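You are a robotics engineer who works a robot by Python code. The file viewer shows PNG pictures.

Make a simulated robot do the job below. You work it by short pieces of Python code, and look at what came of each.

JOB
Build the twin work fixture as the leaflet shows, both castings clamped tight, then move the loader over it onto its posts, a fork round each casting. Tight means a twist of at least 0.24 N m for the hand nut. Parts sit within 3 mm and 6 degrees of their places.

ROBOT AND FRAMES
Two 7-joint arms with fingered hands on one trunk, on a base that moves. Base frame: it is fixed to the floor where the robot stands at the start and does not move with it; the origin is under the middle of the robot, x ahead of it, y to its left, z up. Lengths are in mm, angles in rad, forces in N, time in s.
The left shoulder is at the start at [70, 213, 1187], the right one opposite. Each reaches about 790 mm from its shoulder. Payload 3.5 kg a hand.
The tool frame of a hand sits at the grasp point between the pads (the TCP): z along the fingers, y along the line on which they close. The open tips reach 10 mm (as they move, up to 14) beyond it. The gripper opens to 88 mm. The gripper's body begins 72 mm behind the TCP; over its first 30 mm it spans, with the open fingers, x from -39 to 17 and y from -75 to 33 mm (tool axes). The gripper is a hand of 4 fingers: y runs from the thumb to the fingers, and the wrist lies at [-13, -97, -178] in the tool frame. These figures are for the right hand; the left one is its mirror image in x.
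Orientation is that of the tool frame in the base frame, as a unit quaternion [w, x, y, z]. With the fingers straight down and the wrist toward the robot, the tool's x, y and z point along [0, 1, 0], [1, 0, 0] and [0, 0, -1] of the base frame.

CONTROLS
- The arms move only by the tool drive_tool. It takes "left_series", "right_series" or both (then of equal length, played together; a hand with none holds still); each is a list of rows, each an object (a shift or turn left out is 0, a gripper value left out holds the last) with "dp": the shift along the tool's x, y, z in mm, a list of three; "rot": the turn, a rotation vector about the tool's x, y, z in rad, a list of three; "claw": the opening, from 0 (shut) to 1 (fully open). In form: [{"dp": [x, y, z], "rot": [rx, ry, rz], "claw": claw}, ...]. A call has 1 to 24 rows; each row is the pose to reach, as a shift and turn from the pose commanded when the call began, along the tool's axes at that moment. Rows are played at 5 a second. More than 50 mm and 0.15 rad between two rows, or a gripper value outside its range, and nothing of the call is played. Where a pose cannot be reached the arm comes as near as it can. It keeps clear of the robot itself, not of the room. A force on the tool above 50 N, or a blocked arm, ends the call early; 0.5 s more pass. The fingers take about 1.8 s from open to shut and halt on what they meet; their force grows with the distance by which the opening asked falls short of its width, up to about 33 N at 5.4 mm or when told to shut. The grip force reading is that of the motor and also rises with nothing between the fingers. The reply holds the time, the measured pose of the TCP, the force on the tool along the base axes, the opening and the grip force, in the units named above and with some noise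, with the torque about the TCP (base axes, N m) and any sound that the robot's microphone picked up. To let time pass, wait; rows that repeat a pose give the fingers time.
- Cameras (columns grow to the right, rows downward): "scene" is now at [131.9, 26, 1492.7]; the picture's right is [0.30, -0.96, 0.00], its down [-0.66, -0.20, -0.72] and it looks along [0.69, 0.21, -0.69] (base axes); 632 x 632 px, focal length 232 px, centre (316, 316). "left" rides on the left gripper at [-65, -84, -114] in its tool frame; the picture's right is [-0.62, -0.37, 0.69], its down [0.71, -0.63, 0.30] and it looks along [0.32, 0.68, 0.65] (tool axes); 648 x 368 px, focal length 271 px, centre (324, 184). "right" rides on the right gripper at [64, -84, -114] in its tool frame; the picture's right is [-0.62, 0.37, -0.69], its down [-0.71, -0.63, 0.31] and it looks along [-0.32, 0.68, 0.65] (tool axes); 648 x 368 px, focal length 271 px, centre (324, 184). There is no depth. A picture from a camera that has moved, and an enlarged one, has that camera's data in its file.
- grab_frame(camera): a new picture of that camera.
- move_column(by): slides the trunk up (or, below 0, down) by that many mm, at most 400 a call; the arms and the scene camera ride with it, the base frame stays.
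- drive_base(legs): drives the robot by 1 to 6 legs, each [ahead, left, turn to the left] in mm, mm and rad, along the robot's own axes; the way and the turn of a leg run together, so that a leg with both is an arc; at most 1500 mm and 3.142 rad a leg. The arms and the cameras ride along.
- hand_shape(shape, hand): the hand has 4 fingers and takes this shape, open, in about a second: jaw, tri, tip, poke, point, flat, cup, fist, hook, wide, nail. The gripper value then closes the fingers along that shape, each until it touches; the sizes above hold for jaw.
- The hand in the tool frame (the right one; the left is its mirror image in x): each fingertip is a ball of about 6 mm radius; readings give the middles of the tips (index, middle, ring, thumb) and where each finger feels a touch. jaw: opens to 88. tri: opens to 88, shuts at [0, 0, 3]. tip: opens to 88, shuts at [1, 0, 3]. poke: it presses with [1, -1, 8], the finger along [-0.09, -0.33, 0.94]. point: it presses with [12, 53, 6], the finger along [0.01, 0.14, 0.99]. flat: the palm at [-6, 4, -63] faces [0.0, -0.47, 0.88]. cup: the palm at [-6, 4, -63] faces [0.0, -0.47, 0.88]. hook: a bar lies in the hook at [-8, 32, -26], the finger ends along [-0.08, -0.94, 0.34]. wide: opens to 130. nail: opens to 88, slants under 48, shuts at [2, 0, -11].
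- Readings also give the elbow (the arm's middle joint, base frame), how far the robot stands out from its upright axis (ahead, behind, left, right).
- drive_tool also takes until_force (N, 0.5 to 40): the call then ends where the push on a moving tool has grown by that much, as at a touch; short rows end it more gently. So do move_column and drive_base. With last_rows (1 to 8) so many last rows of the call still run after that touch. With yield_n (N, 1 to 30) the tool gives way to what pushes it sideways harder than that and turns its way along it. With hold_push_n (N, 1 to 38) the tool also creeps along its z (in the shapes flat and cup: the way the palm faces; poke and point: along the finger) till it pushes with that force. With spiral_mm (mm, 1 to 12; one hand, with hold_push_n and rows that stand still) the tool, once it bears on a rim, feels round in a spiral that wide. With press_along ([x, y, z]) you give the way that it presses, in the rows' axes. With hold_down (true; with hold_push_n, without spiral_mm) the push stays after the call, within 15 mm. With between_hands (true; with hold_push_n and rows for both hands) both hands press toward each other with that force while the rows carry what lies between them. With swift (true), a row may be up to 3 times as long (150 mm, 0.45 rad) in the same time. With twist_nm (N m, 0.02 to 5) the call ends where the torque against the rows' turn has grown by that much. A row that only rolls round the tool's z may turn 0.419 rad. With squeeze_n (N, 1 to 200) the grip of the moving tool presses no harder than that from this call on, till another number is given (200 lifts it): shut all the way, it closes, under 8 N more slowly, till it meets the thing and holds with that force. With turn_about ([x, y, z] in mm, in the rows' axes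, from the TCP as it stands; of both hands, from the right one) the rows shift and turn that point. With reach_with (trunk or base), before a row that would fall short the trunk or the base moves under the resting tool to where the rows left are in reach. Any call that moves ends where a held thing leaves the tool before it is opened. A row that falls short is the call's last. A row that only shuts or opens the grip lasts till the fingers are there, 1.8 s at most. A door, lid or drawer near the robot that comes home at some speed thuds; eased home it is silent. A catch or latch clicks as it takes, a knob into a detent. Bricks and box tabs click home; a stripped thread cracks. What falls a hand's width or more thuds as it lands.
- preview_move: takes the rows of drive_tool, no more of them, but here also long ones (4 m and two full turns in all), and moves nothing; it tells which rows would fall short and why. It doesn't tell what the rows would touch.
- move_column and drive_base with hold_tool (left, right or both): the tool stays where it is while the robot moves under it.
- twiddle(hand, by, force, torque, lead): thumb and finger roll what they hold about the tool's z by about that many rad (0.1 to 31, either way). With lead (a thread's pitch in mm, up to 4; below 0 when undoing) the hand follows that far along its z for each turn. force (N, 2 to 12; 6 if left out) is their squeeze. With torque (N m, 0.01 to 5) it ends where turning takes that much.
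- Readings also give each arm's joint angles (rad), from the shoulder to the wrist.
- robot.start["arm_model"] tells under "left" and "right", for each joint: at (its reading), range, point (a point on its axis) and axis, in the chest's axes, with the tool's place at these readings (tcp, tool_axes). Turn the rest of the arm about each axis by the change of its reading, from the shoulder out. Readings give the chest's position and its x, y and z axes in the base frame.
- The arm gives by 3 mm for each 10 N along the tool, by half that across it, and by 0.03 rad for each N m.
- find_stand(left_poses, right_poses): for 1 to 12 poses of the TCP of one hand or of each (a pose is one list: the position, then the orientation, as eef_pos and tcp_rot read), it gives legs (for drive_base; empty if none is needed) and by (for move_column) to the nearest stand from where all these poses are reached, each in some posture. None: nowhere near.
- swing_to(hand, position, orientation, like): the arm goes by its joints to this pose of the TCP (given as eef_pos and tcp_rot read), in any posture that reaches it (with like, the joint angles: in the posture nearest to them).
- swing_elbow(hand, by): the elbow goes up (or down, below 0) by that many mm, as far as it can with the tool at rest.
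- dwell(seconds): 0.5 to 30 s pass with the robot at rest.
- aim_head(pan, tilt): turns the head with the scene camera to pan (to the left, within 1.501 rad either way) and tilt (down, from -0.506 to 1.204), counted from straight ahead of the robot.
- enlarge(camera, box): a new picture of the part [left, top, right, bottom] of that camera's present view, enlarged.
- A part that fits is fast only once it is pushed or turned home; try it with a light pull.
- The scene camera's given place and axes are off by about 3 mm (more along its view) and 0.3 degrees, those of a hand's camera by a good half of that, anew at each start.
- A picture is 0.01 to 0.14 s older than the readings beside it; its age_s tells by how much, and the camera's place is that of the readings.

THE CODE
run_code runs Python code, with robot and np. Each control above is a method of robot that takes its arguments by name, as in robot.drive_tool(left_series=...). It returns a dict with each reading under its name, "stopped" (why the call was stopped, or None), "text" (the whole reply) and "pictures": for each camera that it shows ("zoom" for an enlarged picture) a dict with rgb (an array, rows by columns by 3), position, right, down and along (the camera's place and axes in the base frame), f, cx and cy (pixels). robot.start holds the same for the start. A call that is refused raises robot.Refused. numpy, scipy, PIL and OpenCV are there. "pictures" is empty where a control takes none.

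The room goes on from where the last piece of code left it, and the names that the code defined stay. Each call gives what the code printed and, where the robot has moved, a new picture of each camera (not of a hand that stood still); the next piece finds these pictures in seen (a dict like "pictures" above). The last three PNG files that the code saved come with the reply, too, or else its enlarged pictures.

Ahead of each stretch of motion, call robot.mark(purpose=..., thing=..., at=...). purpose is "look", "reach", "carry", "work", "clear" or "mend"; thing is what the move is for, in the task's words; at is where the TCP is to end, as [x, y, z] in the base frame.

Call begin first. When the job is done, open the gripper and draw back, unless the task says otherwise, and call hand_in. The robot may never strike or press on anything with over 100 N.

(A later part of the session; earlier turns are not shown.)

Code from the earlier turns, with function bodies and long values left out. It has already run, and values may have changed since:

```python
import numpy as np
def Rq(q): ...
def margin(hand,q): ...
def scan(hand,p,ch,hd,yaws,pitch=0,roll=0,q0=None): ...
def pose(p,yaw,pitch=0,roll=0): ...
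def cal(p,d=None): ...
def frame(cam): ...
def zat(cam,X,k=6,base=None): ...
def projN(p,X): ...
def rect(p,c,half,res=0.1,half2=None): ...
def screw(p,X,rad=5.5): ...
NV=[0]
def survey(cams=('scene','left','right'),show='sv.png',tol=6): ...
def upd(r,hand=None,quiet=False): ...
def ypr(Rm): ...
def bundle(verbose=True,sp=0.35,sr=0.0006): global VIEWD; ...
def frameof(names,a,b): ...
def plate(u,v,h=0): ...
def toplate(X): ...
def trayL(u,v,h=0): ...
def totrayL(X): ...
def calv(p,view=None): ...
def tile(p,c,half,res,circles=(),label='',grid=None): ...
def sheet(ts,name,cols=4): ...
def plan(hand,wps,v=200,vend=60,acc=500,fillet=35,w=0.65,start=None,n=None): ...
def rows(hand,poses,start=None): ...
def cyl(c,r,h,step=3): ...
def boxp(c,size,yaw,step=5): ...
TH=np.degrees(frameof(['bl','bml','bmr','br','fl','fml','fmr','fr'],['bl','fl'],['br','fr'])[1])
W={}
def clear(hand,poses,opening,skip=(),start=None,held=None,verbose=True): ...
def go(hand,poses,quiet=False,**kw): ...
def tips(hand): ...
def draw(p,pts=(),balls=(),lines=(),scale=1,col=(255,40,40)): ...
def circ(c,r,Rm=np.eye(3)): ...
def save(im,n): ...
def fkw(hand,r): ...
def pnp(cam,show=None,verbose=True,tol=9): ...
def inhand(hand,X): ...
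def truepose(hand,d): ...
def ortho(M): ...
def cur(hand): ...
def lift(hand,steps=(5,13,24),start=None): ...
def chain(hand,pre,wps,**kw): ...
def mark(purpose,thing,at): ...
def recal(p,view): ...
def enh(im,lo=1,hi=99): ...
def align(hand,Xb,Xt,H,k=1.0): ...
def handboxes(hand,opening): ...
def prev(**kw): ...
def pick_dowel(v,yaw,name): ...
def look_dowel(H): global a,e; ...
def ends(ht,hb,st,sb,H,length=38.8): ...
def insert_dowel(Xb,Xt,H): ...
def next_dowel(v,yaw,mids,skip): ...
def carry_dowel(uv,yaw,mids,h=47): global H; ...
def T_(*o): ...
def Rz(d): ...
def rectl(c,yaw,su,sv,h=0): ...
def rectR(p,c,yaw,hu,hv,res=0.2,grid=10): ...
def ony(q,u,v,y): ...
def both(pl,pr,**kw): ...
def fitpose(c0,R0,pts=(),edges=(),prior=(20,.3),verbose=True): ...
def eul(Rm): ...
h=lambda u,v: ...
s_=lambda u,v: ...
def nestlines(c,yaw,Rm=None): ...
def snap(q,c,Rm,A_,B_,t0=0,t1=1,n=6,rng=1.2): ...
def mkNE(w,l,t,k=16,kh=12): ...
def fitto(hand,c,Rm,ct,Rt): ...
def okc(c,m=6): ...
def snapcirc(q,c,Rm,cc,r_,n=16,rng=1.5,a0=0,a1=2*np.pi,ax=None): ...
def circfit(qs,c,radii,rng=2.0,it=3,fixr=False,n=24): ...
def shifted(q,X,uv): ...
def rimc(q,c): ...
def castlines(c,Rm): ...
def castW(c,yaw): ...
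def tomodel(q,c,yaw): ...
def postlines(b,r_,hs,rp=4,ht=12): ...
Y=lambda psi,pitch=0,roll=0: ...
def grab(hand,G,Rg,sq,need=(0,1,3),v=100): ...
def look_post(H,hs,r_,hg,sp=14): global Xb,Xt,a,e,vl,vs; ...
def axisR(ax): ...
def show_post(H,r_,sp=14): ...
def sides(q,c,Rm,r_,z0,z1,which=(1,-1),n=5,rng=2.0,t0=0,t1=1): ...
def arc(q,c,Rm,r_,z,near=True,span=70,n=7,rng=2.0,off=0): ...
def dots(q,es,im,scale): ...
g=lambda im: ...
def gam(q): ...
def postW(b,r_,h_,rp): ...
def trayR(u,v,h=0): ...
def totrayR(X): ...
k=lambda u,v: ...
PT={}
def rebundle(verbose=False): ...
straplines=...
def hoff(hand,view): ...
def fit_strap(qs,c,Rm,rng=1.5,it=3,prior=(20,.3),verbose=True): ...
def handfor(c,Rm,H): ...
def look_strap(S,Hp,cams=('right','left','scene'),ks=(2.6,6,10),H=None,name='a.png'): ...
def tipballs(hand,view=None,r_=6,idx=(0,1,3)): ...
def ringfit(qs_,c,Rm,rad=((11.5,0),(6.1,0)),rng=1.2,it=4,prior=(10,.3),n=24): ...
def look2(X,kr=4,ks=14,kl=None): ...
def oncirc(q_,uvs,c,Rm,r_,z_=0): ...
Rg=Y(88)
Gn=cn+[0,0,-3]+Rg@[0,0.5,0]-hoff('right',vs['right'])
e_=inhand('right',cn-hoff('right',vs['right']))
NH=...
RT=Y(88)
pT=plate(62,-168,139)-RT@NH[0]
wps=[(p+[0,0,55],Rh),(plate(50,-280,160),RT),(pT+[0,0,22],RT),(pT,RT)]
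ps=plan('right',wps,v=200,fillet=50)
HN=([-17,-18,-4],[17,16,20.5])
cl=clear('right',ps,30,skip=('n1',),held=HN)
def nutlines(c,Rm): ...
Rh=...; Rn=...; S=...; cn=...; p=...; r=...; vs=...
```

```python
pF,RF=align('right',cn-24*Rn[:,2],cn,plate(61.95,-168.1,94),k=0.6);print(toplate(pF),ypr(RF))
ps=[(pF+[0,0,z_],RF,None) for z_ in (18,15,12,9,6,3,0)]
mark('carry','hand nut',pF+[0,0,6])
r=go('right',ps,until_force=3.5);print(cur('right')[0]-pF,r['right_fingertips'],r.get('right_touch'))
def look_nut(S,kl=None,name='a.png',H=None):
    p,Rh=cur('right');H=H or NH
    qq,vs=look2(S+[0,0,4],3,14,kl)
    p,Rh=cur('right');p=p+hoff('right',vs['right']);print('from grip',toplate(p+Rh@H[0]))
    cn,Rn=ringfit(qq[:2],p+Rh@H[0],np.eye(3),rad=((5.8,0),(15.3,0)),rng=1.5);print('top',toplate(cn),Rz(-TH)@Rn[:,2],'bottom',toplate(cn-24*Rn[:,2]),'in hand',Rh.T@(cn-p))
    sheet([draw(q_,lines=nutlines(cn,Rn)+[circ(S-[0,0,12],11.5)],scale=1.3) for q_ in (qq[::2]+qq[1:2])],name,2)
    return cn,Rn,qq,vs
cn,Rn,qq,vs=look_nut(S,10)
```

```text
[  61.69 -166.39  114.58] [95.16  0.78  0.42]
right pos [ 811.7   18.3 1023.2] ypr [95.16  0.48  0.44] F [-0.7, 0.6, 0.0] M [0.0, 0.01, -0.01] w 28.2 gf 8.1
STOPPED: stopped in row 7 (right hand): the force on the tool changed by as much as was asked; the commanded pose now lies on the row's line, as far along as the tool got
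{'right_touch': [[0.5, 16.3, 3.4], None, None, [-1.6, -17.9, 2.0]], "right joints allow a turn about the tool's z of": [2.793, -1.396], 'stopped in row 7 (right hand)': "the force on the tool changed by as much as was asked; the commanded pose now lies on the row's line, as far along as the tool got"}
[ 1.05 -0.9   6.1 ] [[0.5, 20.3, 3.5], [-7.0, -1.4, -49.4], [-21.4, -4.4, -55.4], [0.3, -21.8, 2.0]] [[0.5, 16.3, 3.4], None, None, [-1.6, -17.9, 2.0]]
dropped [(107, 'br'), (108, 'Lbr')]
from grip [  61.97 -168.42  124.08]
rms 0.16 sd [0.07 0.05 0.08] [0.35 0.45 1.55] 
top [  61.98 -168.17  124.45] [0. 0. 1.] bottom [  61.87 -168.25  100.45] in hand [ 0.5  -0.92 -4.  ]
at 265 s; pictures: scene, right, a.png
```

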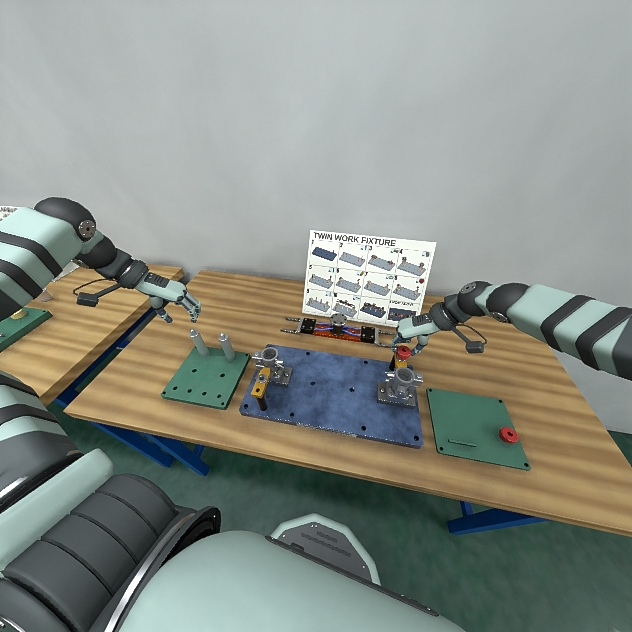

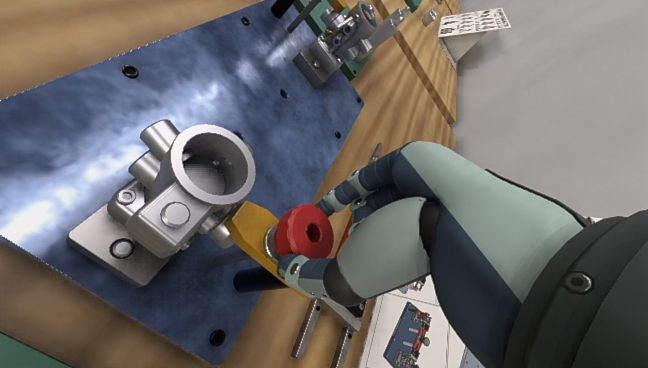

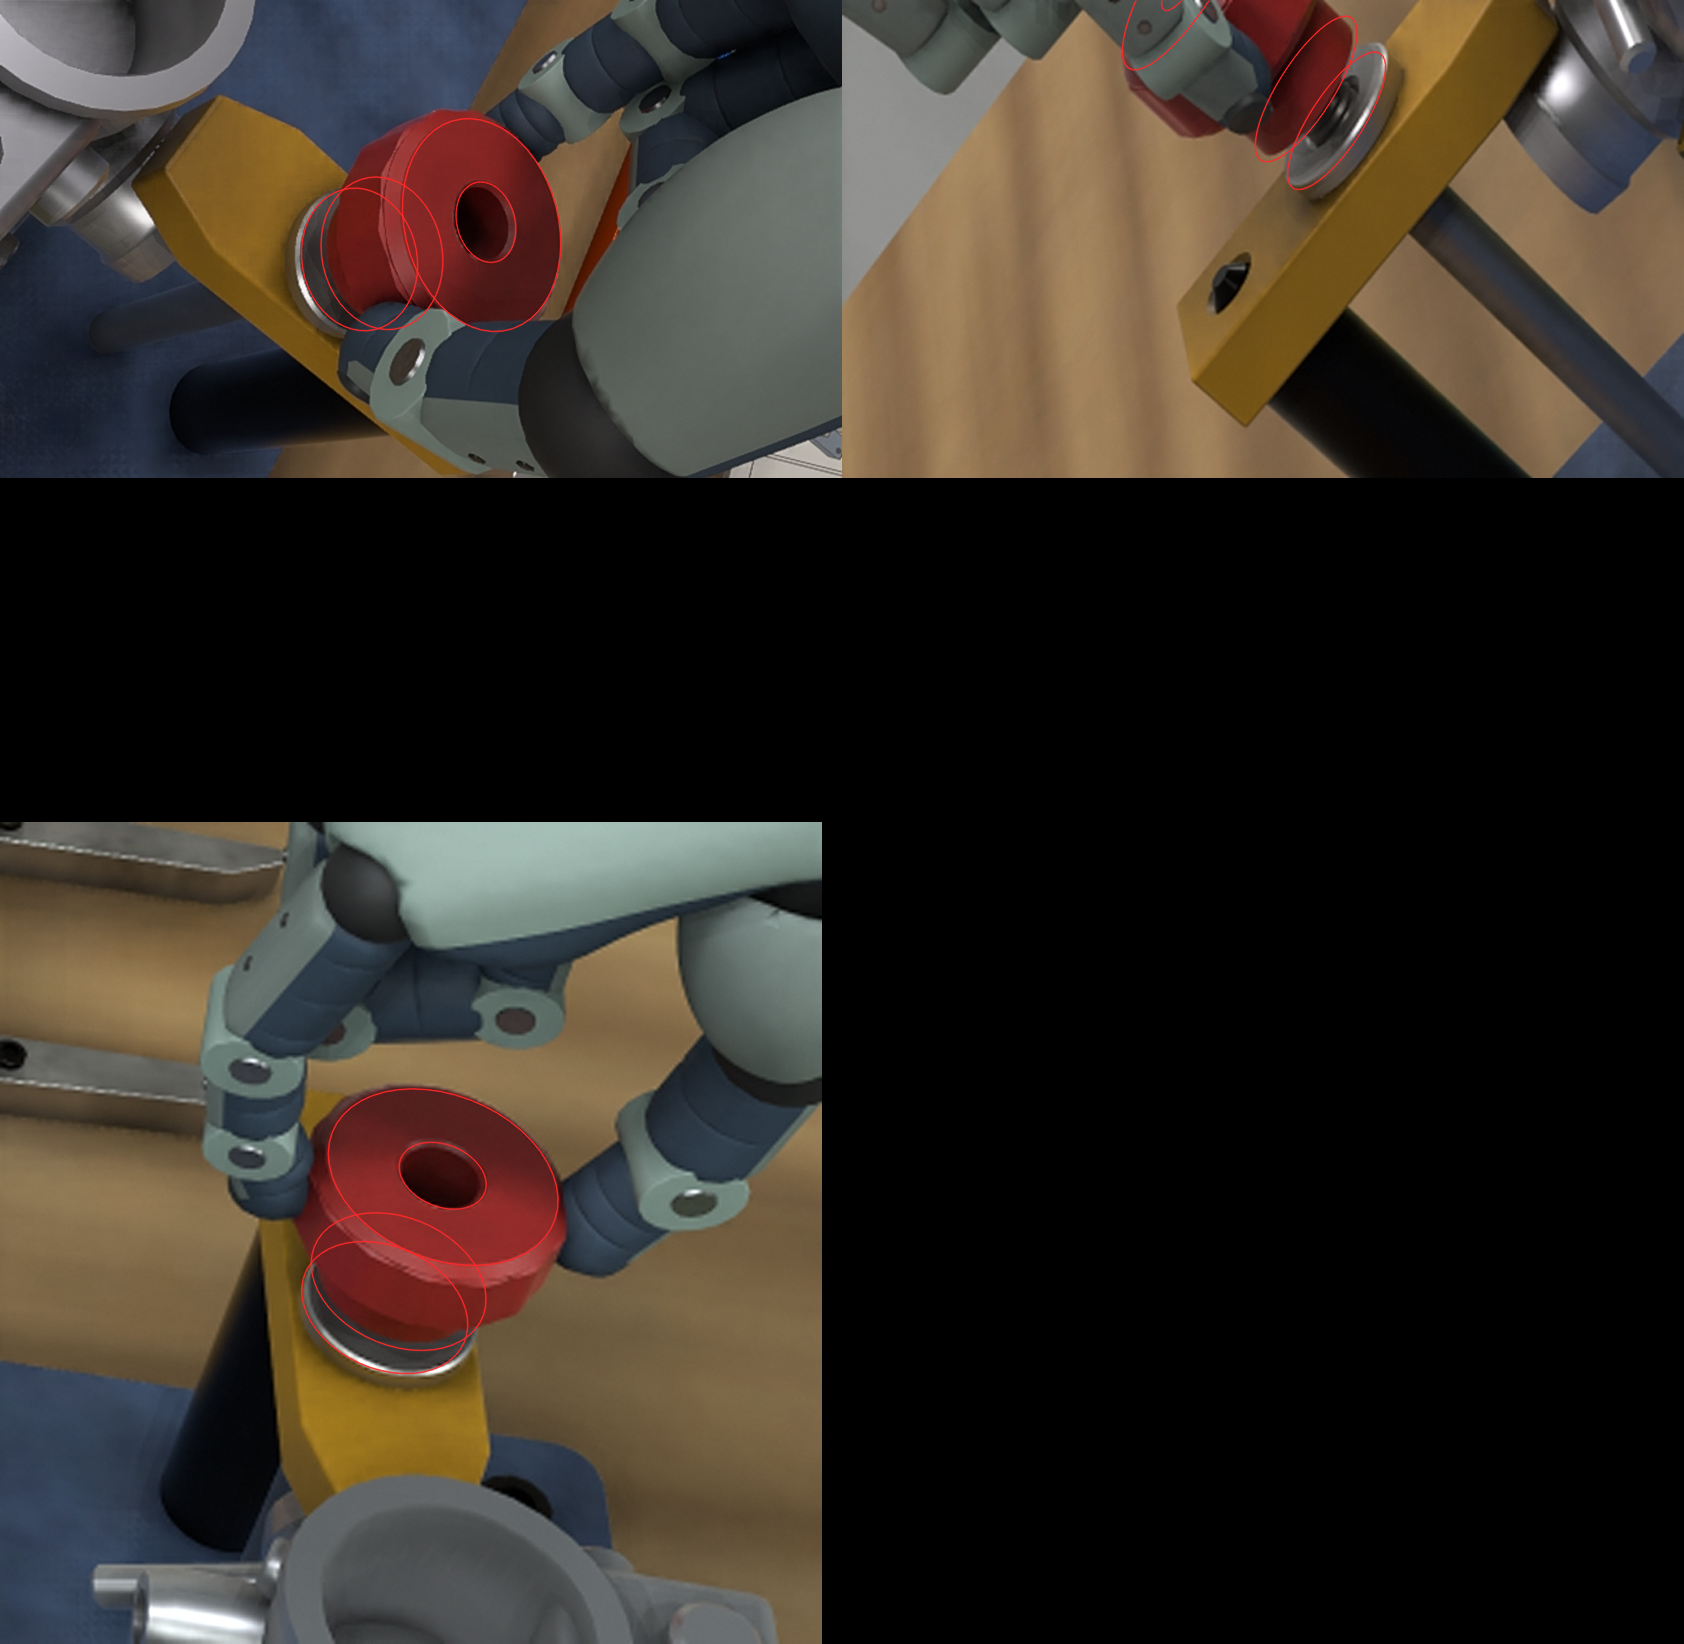

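```python
mark('work','hand nut',pF)
r=robot.twiddle(hand='right',by=6.3,lead=1.5,torque=0.3,force=6);upd(r,'right',True);print(r['text'][:900]);print({k_:v_ for k_,v_ in r.items() if k_ not in robot.start})
cn,Rn,qq,vs=look_nut(S,10)
```

```text
clock: 287.3
left_eef_pos: [686.4, 549.0, 1102.0]
left_tcp_rot: [0.0, 0.977, 0.214, -0.002]
left_wrist_force: [0.2, -0.5, 0.2]
left_moment: [0.01, -0.03, -0.01]
left_grip_width: 42.6
left_finger_force: 0.1
left_shape: tri
left_fingertips: [[-6.9, 27.9, 3.4], [7.4, 27.5, 2.3], [21.4, -5.8, -46.1], [-0.4, -29.0, 3.5]]
left_joint angles: [2.695, 1.138, 0.531, 1.253, 1.435, -0.958, -2.656]
left_elbow: [420.6, 571.3, 1301.6]
right_eef_pos: [813.9, 15.5, 1020.3]
right_tcp_rot: [-0.004, -0.045, 0.999, 0.004]
right_wrist_force: [0.9, -0.4, 0.4]
right_moment: [0.02, 0.02, -0.01]
right_grip_width: 35.2
right_finger_force: 0.1
right_shape: tip
right_fingertips: [[4.8, 24.3, 4.3], [-7.4, -2.1, -43.3], [-20.8, -5.1, -51.3], [-5.1, -25.4, 2.4]]
right_joint angles: [2.101, 0.375, 0.724, 1.347, 0.223, -0.918, -1.71]
right_elbow: [590.2, -206.9, 1309.7]
trunk travel left (down, up): [-752.0, 88.0]
robot 
{'fingers rolled': 6.318, 'strokes': 11}
dropped [(110, 'br'), (110, 'Lbl'), (111, 'Lbr')]
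from grip [  62.26 -169.3   122.28]
rms 0.19 sd [0.08 0.05 0.1 ] [ 0.51  0.34 10.5 ] 
top [  61.96 -168.27  122.56] [-0.01  0.02  1.  ] bottom [  62.25 -168.8    98.57] in hand [ 0.83 -0.16 -3.91]
at 287 s; pictures: scene, right, a.png
```

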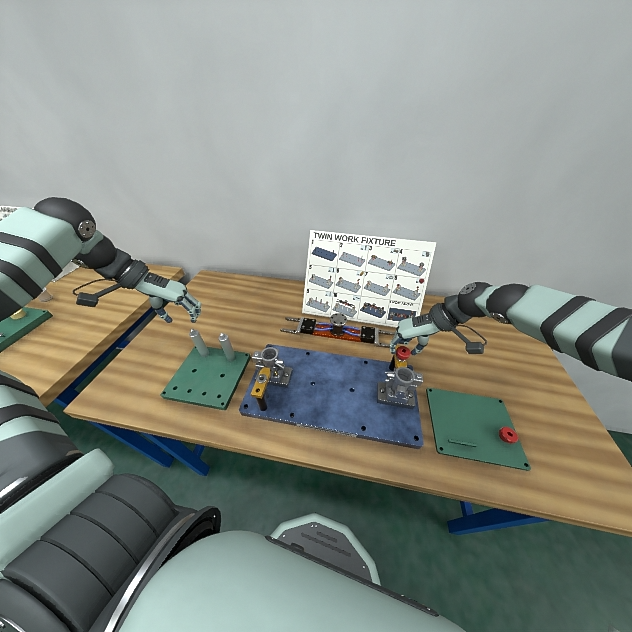

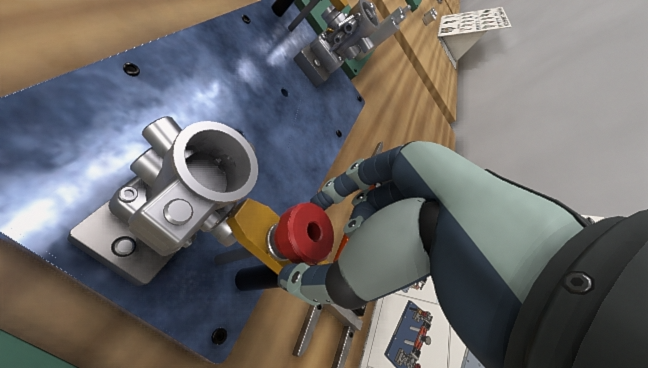

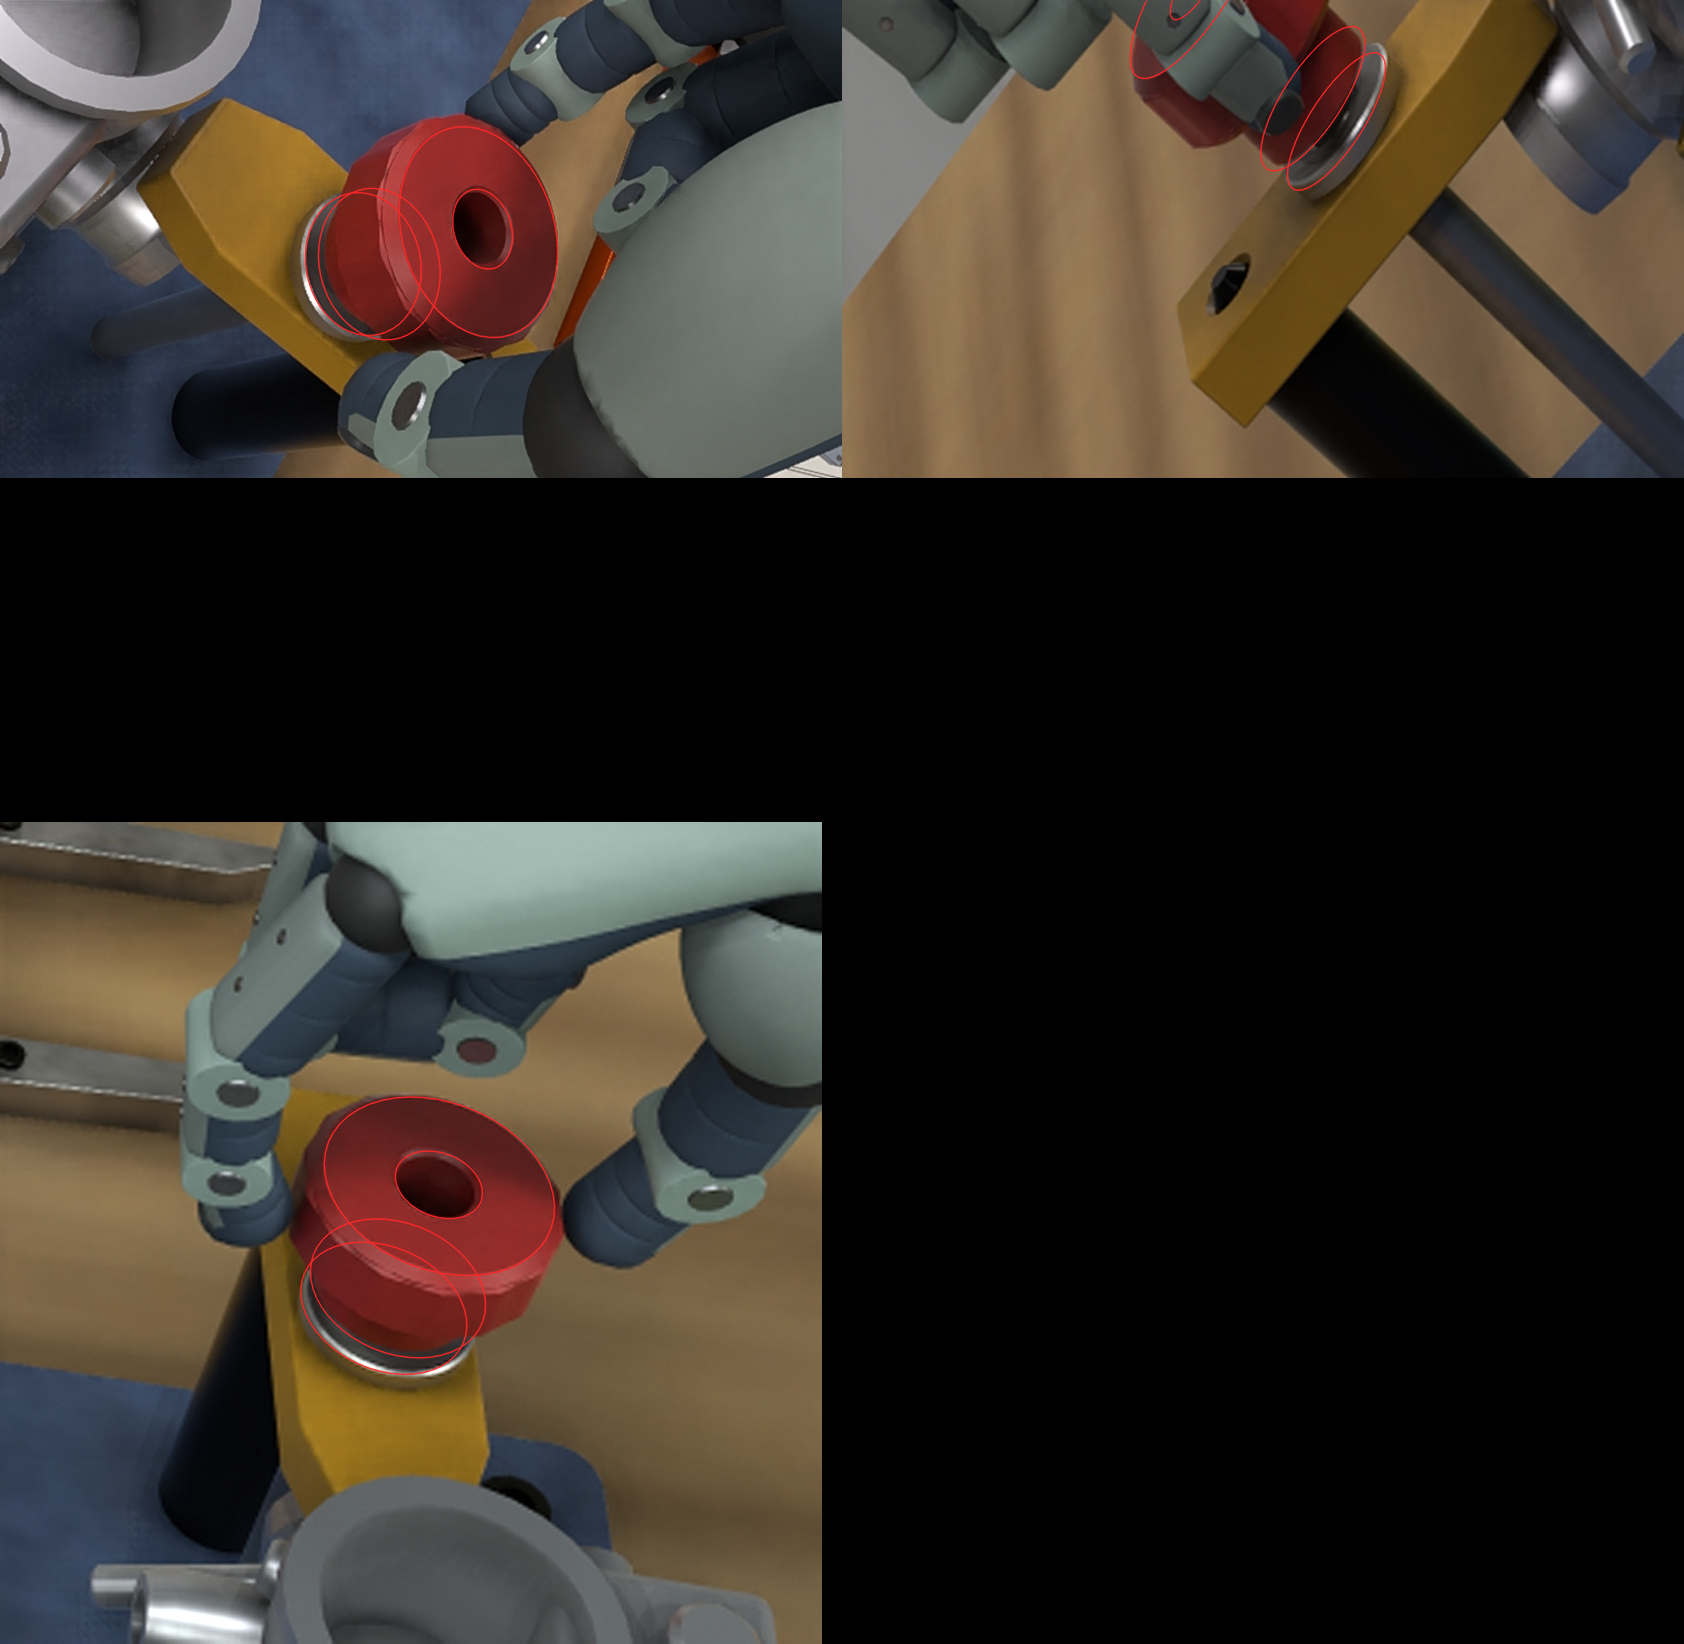

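```python
r=robot.twiddle(hand='right',by=22,lead=1.5,torque=0.32,force=6);upd(r,'right');print(r['text'][-500:])
cn,Rn,qq,vs=look_nut(S,10)
```

```text
right pos [ 788.2   18.  1020.6] ypr [94.    1.07  1.  ] F [0.0, -0.4, 0.2] M [0.03, 0.03, 0.0] w 0.1 gf 9.2
STOPPED: the grip shut on nothing
{'left_mean force': [-0.04, 0.16, 0.06], 'right_mean force': [-0.23, -0.15, 0.1], 'fingers rolled': 15.882, 'strokes': 23}
[-21.0, -4.8, -52.6], [-2.4, -5.0, 3.2]]
right_joint angles: [2.222, 0.346, 0.501, 1.501, -0.105, -0.845, -1.487]
right_elbow: [579.6, -204.6, 1335.9]
trunk travel left (down, up): [-751.0, 89.0]
robot x, y, heading: [272.0, 94.5, -0.001]
stands out: [586.0, 265.0, 599.0, 371.0]
chest position: [271.3, 97.7, 1187.3]
chest axes: [[1.0, -0.0016, -0.0029], [0.0016, 1.0, -0.0013], [0.0029, 0.0013, 1.0]]
head pan, tilt: [0.3, 0.761]
fingers rolled: 15.882
strokes: 23
stopped: the grip shut on nothing
dropped [(113, 'br'), (113, 'Lbl'), (114, 'Lbr')]
Traceback (most recent call last):
  File "code149", line 2, in <module>
    cn,Rn,qq,vs=look_nut(S,10)
                ~~~~~~~~^^^^^^
  File "code147", line 7, in look_nut
    qq,vs=look2(S+[0,0,4],3,14,kl)
          ~~~~~^^^^^^^^^^^^^^^^^^^
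  File "code127", line 11, in look2
    return [calv(zat(cam,X,k_),vs[cam]) for cam,k_ in zip(cams,(kr,ks,kl))],vs
            ~~~~^^^^^^^^^^^^^^^^^^^^^^^
  File "code14", line 19, in calv
    return cal(p,CAL[p['cam']]+(VIEWD[view] if view else 0))
                     ~^^^^^^^
TypeError: 'NoneType' object is not subscriptable
at 367 s; pictures: scene, right, 2177_zoom.png, 2179_zoom.png, 2181_zoom.png
```

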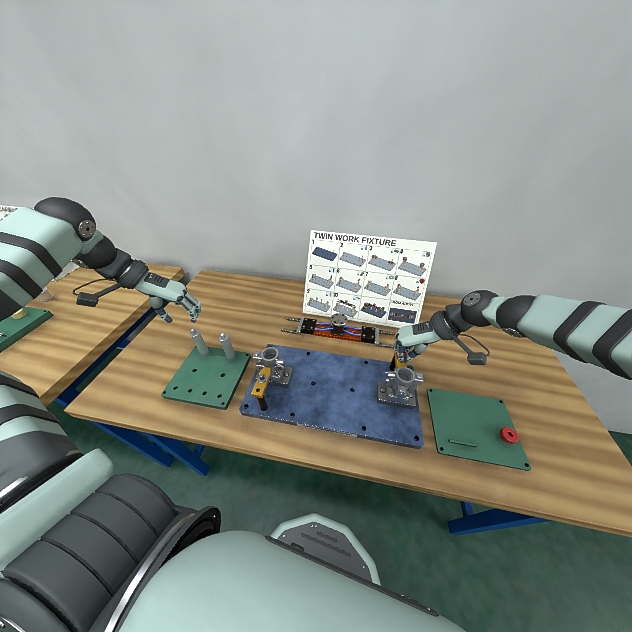

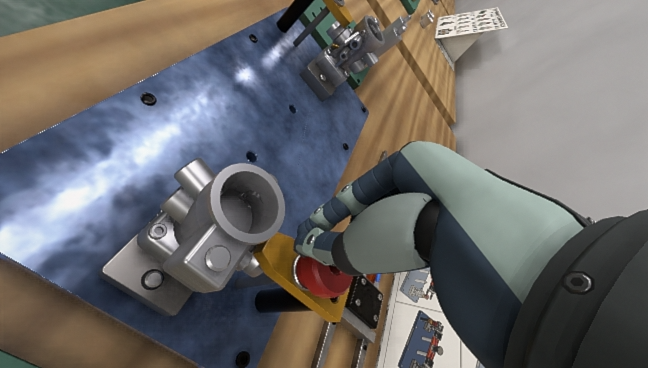

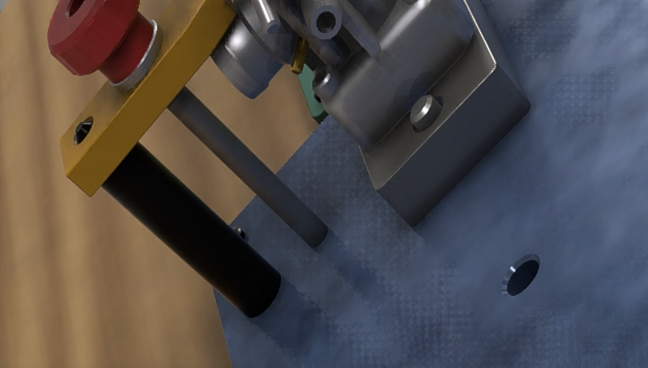

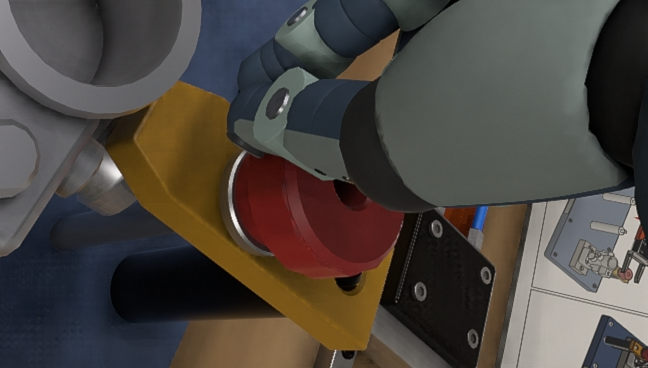

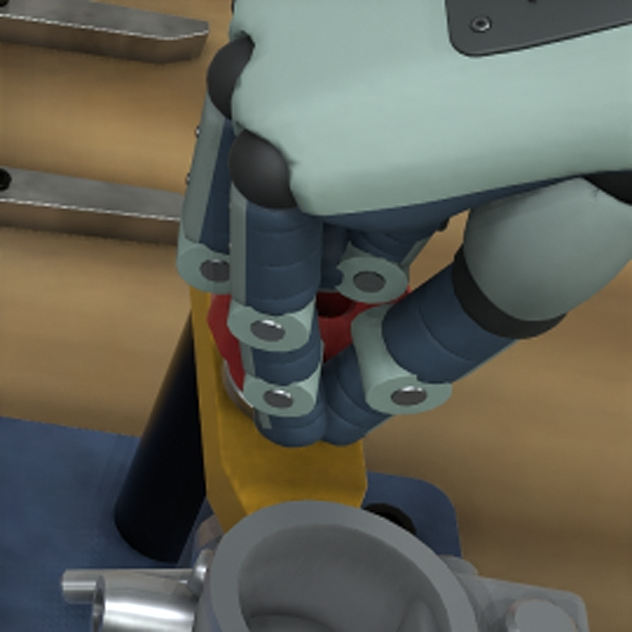

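```python
print(r['text'][r['text'].find('right_eef_pos'):][:700])
vs={'right':NV[0]-2,'scene':NV[0]-1,'left':NV[0]}
qq=[calv(zat('right',S,3.5),vs['right']),calv(zat('scene',S-[25,0,0],10),vs['scene']),calv(zat('left',S-[0,0,8],9),vs['left'])]
cn=plate(62,-168,118)
cR,RR=fit_strap(qq,plate(61.6,-168.3,91),Rz(TH+180),rng=1.5);print(toplate(cR),eul(RR))
print(toplate(cur('right')[0]),ypr(cur('right')[1]))
sheet([draw(q_,lines=nutlines(cn,np.eye(3))+[circ(plate(0,-168,108.7),22)]+straplines(cR,RR)[:1],scale=1.4) for q_ in (qq[0],qq[2],qq[1])],'a.png',2)
```

```text
right_eef_pos: [788.2, 18.0, 1020.6]
right_tcp_rot: [-0.009, -0.035, 0.999, 0.009]
right_wrist_force: [0.0, -0.4, 0.2]
right_mean force: [-0.23, -0.15, 0.1]
right_moment: [0.03, 0.03, 0.0]
right_grip_width: 0.1
right_finger_force: 9.2
right_shape: tip
right_fingertips: [[1.9, 1.5, 2.6], [-6.6, -2.9, -45.9], [-21.0, -4.8, -52.6], [-2.4, -5.0, 3.2]]
right_joint angles: [2.222, 0.346, 0.501, 1.501, -0.105, -0.845, -1.487]
right_elbow: [579.6, -204.6, 1335.9]
trunk travel left (down, up): [-751.0, 89.0]
robot x, y, heading: [272.0, 94.5, -0.001]
stands out: [586.0, 265.0, 599.0, 371.0]
chest position: [271.3, 97.7, 1187.3]
chest axes: [[1.0, -0.0016, -0.0029], [0.0016, 1.0, -0.0013], [0.0029, 0.
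rms 0.22 sd [0.09 0.04 0.05] [0.19 0.12 0.11] 
[  61.58 -168.29   91.2 ] [-179.72   -0.34    0.94]
[  37.87 -163.33  117.81] [93.92  1.1   1.23]
at 367 s; pictures: a.png
```

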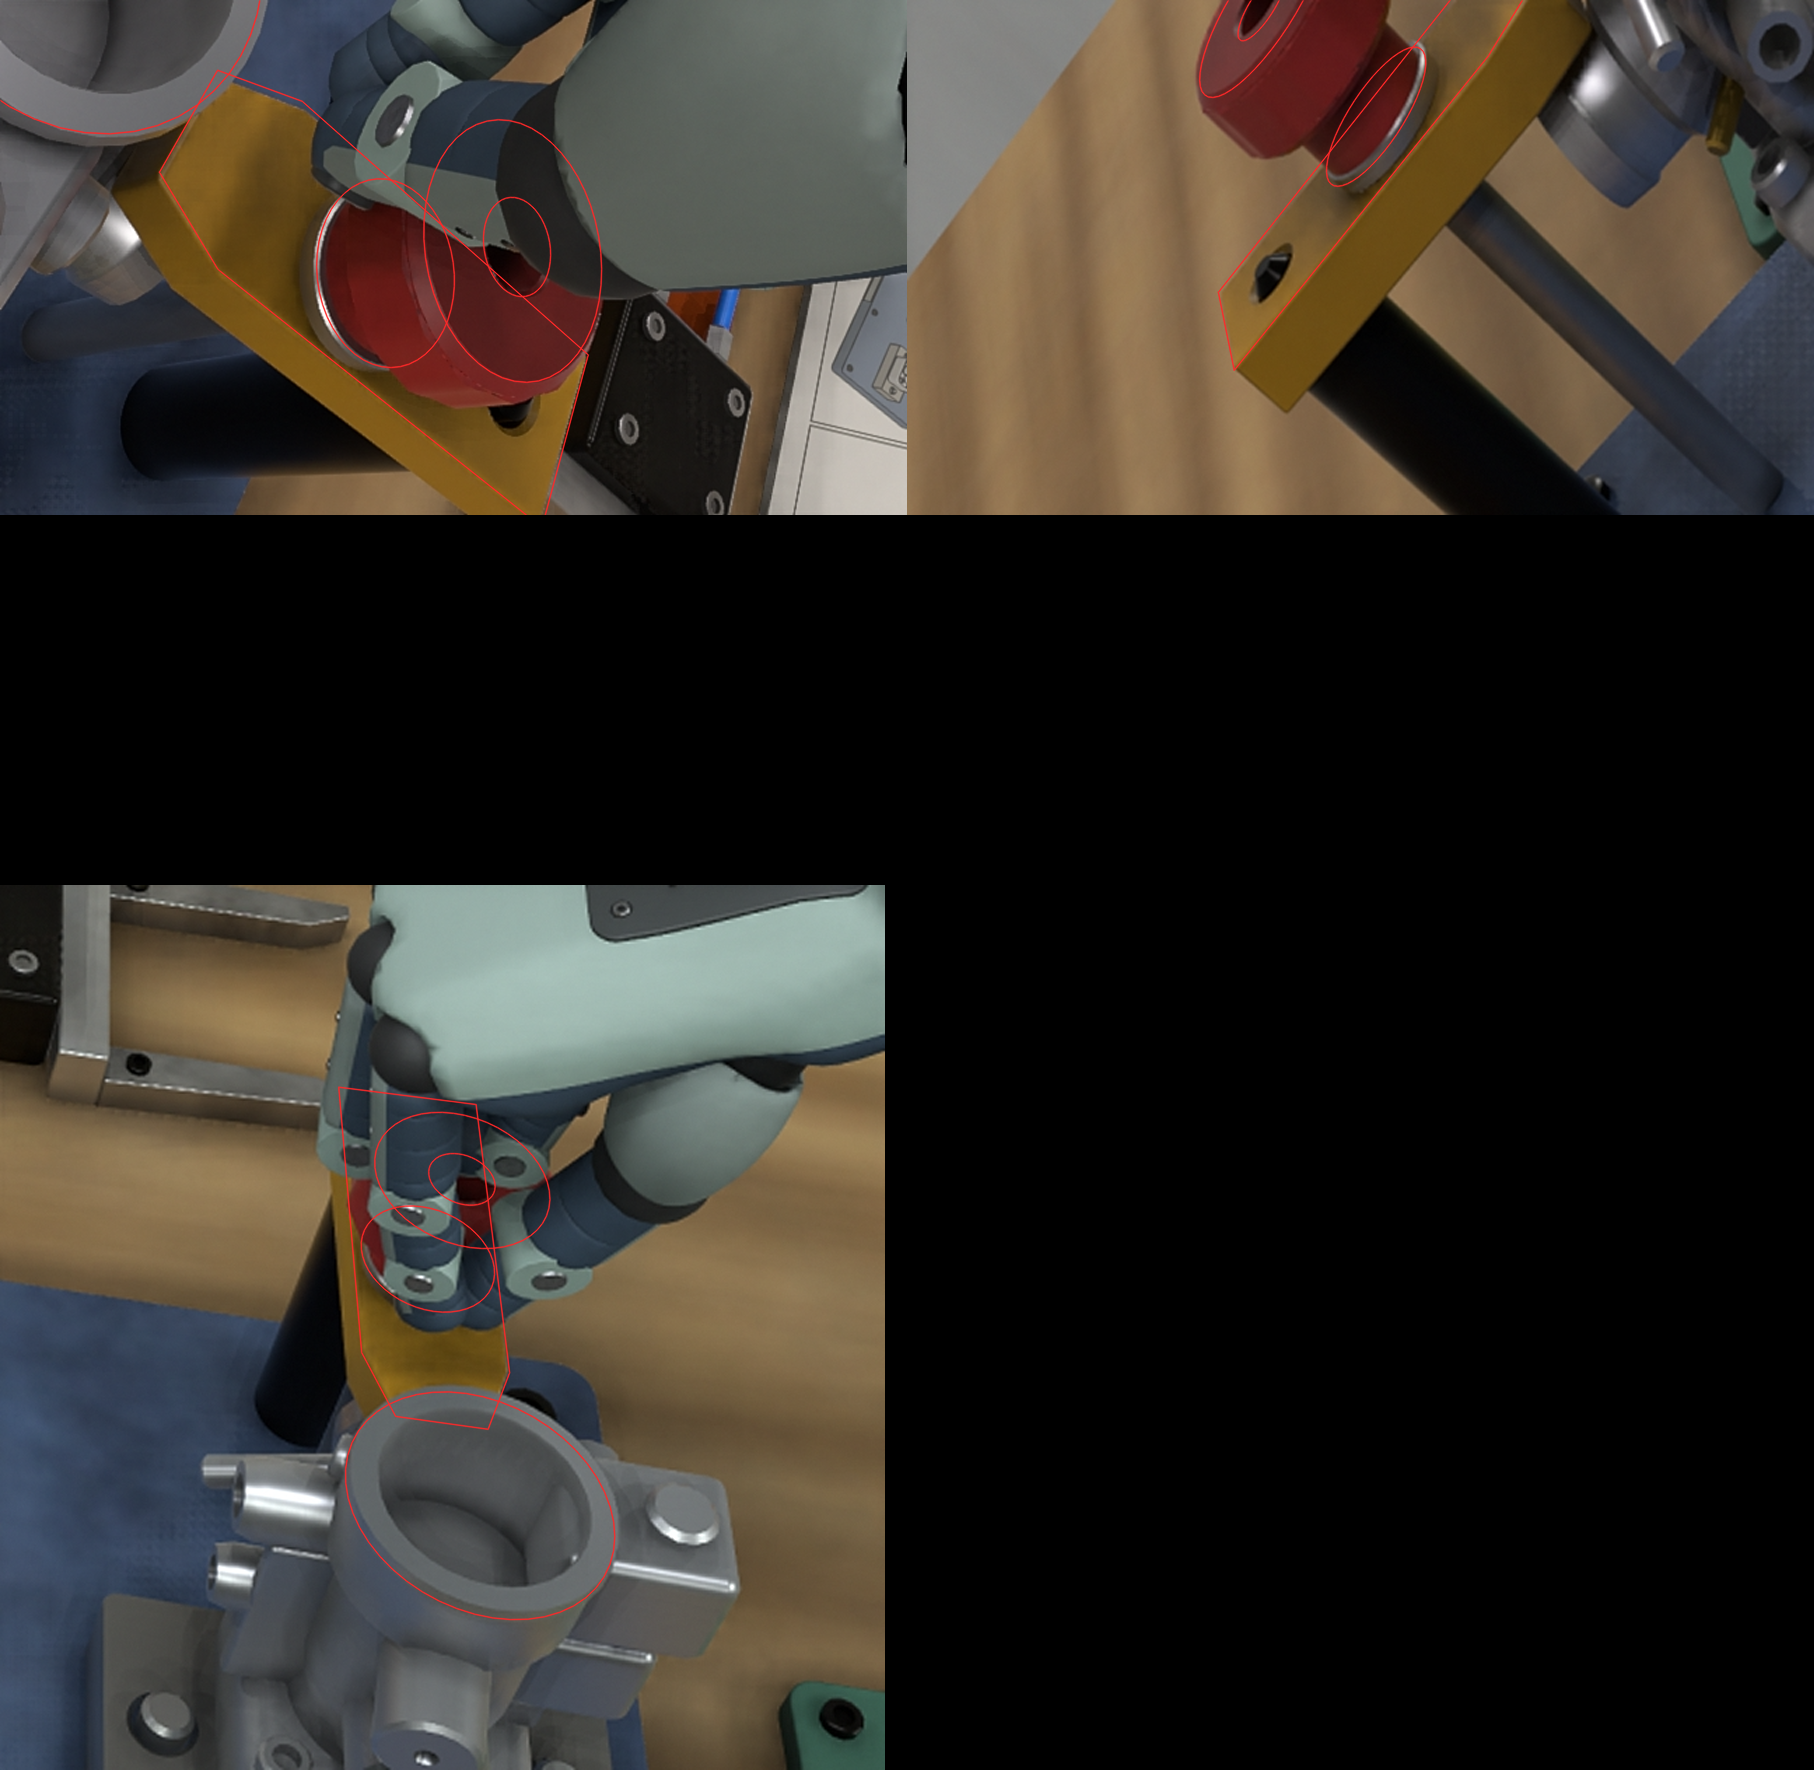

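```python
p,Rh=cur('right');Rg=Y(92);cn=plate(61.95,-168.15,118);Gn=cn+[0,0,-3.3]+Rg@[0,0.8,0]
ps=plan('right',[(p+Rz(TH)@[-1,0,19],Rh),(Gn+[0,0,22],Rg)],v=100,fillet=8)
if prev(right=ps):
    mark('mend','hand nut',Gn)
    r=go('right',ps,until_force=6)
    if not r['stopped']:
        r=upd(robot.hand_shape(shape='tri',hand='right'),'right');print(r['right_fingertips'])
        qq,vs=look2(S+[0,0,4],3,14,9)
        cn,Rn=ringfit(qq,cn,np.eye(3),rad=((5.8,0),(15.3,0)),rng=1.2);print(toplate(cn),Rn[:,2],hoff('right',vs['right']),cur('right')[0]-Gn)
        sheet([draw(q_,lines=nutlines(cn,Rn),scale=1.) for q_ in (qq[0],qq[2],qq[1])],'a.png',3)
```

```text
preview: every row is in reach
right pos [ 812.4   15.6 1039.1] ypr [98.83  0.22 -0.13] F [0.1, 0.4, -1.0] M [0.0, -0.01, -0.02] w 0.1 gf 7.9
{"right joints allow a turn about the tool's z of": [2.793, -1.222]}
right pos [ 812.    15.6 1039.3] ypr [98.83  0.11 -0.12] F [0.2, 0.5, 0.3] M [0.02, 0.01, 0.01] w 84.4 gf 0.0
[[6.3, 44.8, 4.1], [-7.3, 48.0, 4.0], [-20.5, -6.1, -46.8], [0.8, -47.4, 2.8]]
dropped [(116, 'bl'), (116, 'br'), (117, 'Lbr')]
Traceback (most recent call last):
  File "code151", line 8, in <module>
    qq,vs=look2(S+[0,0,4],3,14,9)
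          ~~~~~^^^^^^^^^^^^^^^^^^
  File "code127", line 11, in look2
    return [calv(zat(cam,X,k_),vs[cam]) for cam,k_ in zip(cams,(kr,ks,kl))],vs
            ~~~~^^^^^^^^^^^^^^^^^^^^^^^
  File "code14", line 19, in calv
    return cal(p,CAL[p['cam']]+(VIEWD[view] if view else 0))
                     ~^^^^^^^
TypeError: 'NoneType' object is not subscriptable
at 370 s; pictures: scene, right, 2231_zoom.png, 2233_zoom.png, 2235_zoom.png
```

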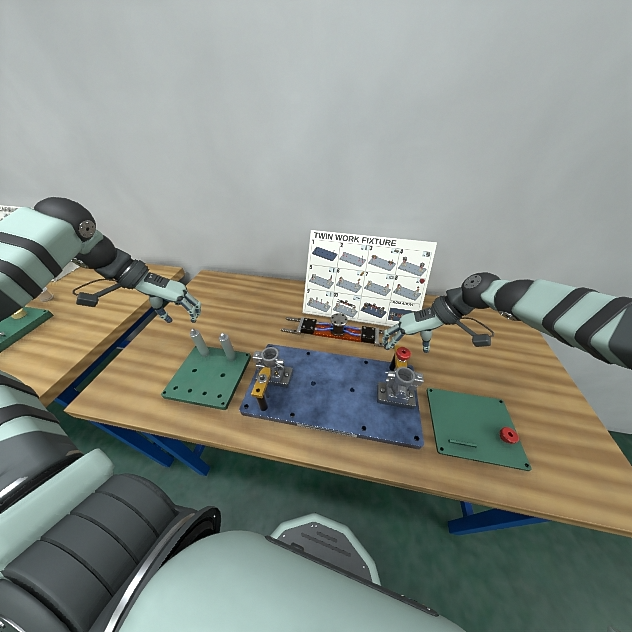

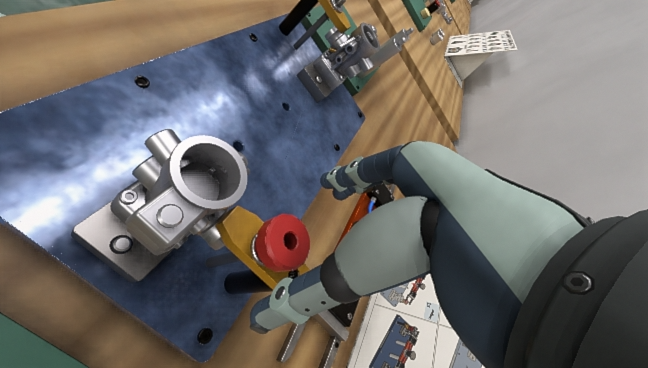

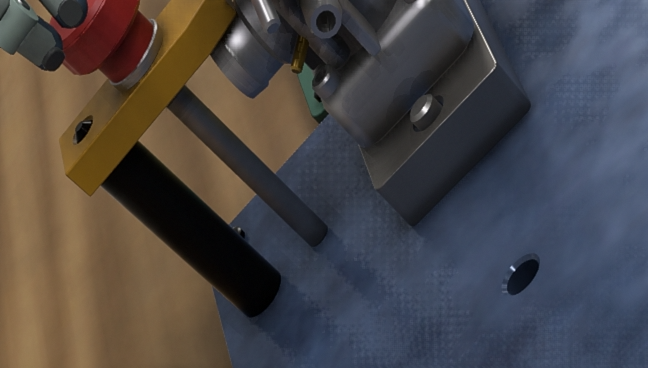

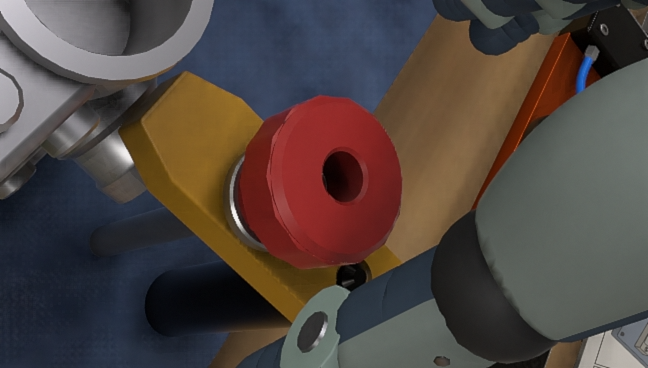

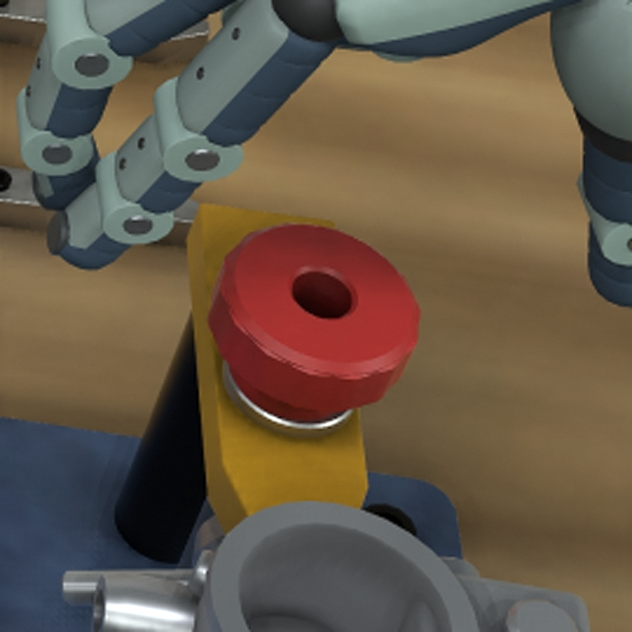

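```python
def look2(X,kr=4,ks=14,kl=None):
    cams=('right','scene')+(('left',) if kl else ())
    survey(cams=cams,show=None);rebundle();vs=dict(zip(cams,range(NV[0]-len(cams)+1,NV[0]+1)));out=[]
    for cam,k_ in zip(cams,(kr,ks,kl)):
        for dz in (0,8,16,30,60):
            z_=zat(cam,np.array(X)-[0,0,dz],k_)
            if z_ is not None: break
        out.append(calv(z_,vs[cam]))
    return out,vs
qq,vs=look2(S+[0,0,4],3,14,9)
cn,Rn=ringfit(qq,plate(61.95,-168.15,118),np.eye(3),rad=((5.8,0),(15.3,0)),rng=1.2);print(toplate(cn),Rn[:,2],hoff('right',vs['right']),cur('right')[0]-Gn)
Gn=cn+[0,0,-3.3]+Rg@[0,0.8,0]-hoff('right',vs['right'])
if abs(toplate(cn)[2]-118)<1.2:
    ps=[(Gn+[0,0,z_],Rg,44/88) for z_ in (18,12,6,2,0)]
    mark('mend','hand nut',Gn)
    r=go('right',ps,until_force=6);print(cur('right')[0]-Gn,r['right_fingertips'],r.get('right_touch'))
    qq,vs=look2(S+[0,0,4],3,14);e_=inhand('right',cn-hoff('right',vs['right']));print(e_)
```

```text
dropped [(119, 'bl'), (119, 'br'), (120, 'Lbr')]
rms 0.14 sd [0.06 0.04 0.07] [0.35 0.36 1.17] 
[  61.96 -168.06  118.75] [0. 0. 1.] [0.31 0.3  0.04] [-1.15 -0.66 23.07]
right pos [ 813.1   17.4 1017.6] ypr [98.83  0.11 -0.12] F [0.3, 0.2, 0.0] M [0.0, 0.02, -0.04] w 44.5 gf 0.1
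{"right joints allow a turn about the tool's z of": [2.967, -2.443]}
[1.77 1.32 0.95] [[7.5, 28.3, 3.3], [-8.9, 27.3, 2.5], [-20.5, -6.1, -46.8], [0.0, -28.4, 2.9]] None
dropped [(122, 'bl'), (122, 'br'), (122, 'Lbl')]
[ 0.84 -1.25 -2.4 ]
at 371 s; pictures: scene, right, 2316_zoom.png, 2318_zoom.png, 2320_zoom.png
```

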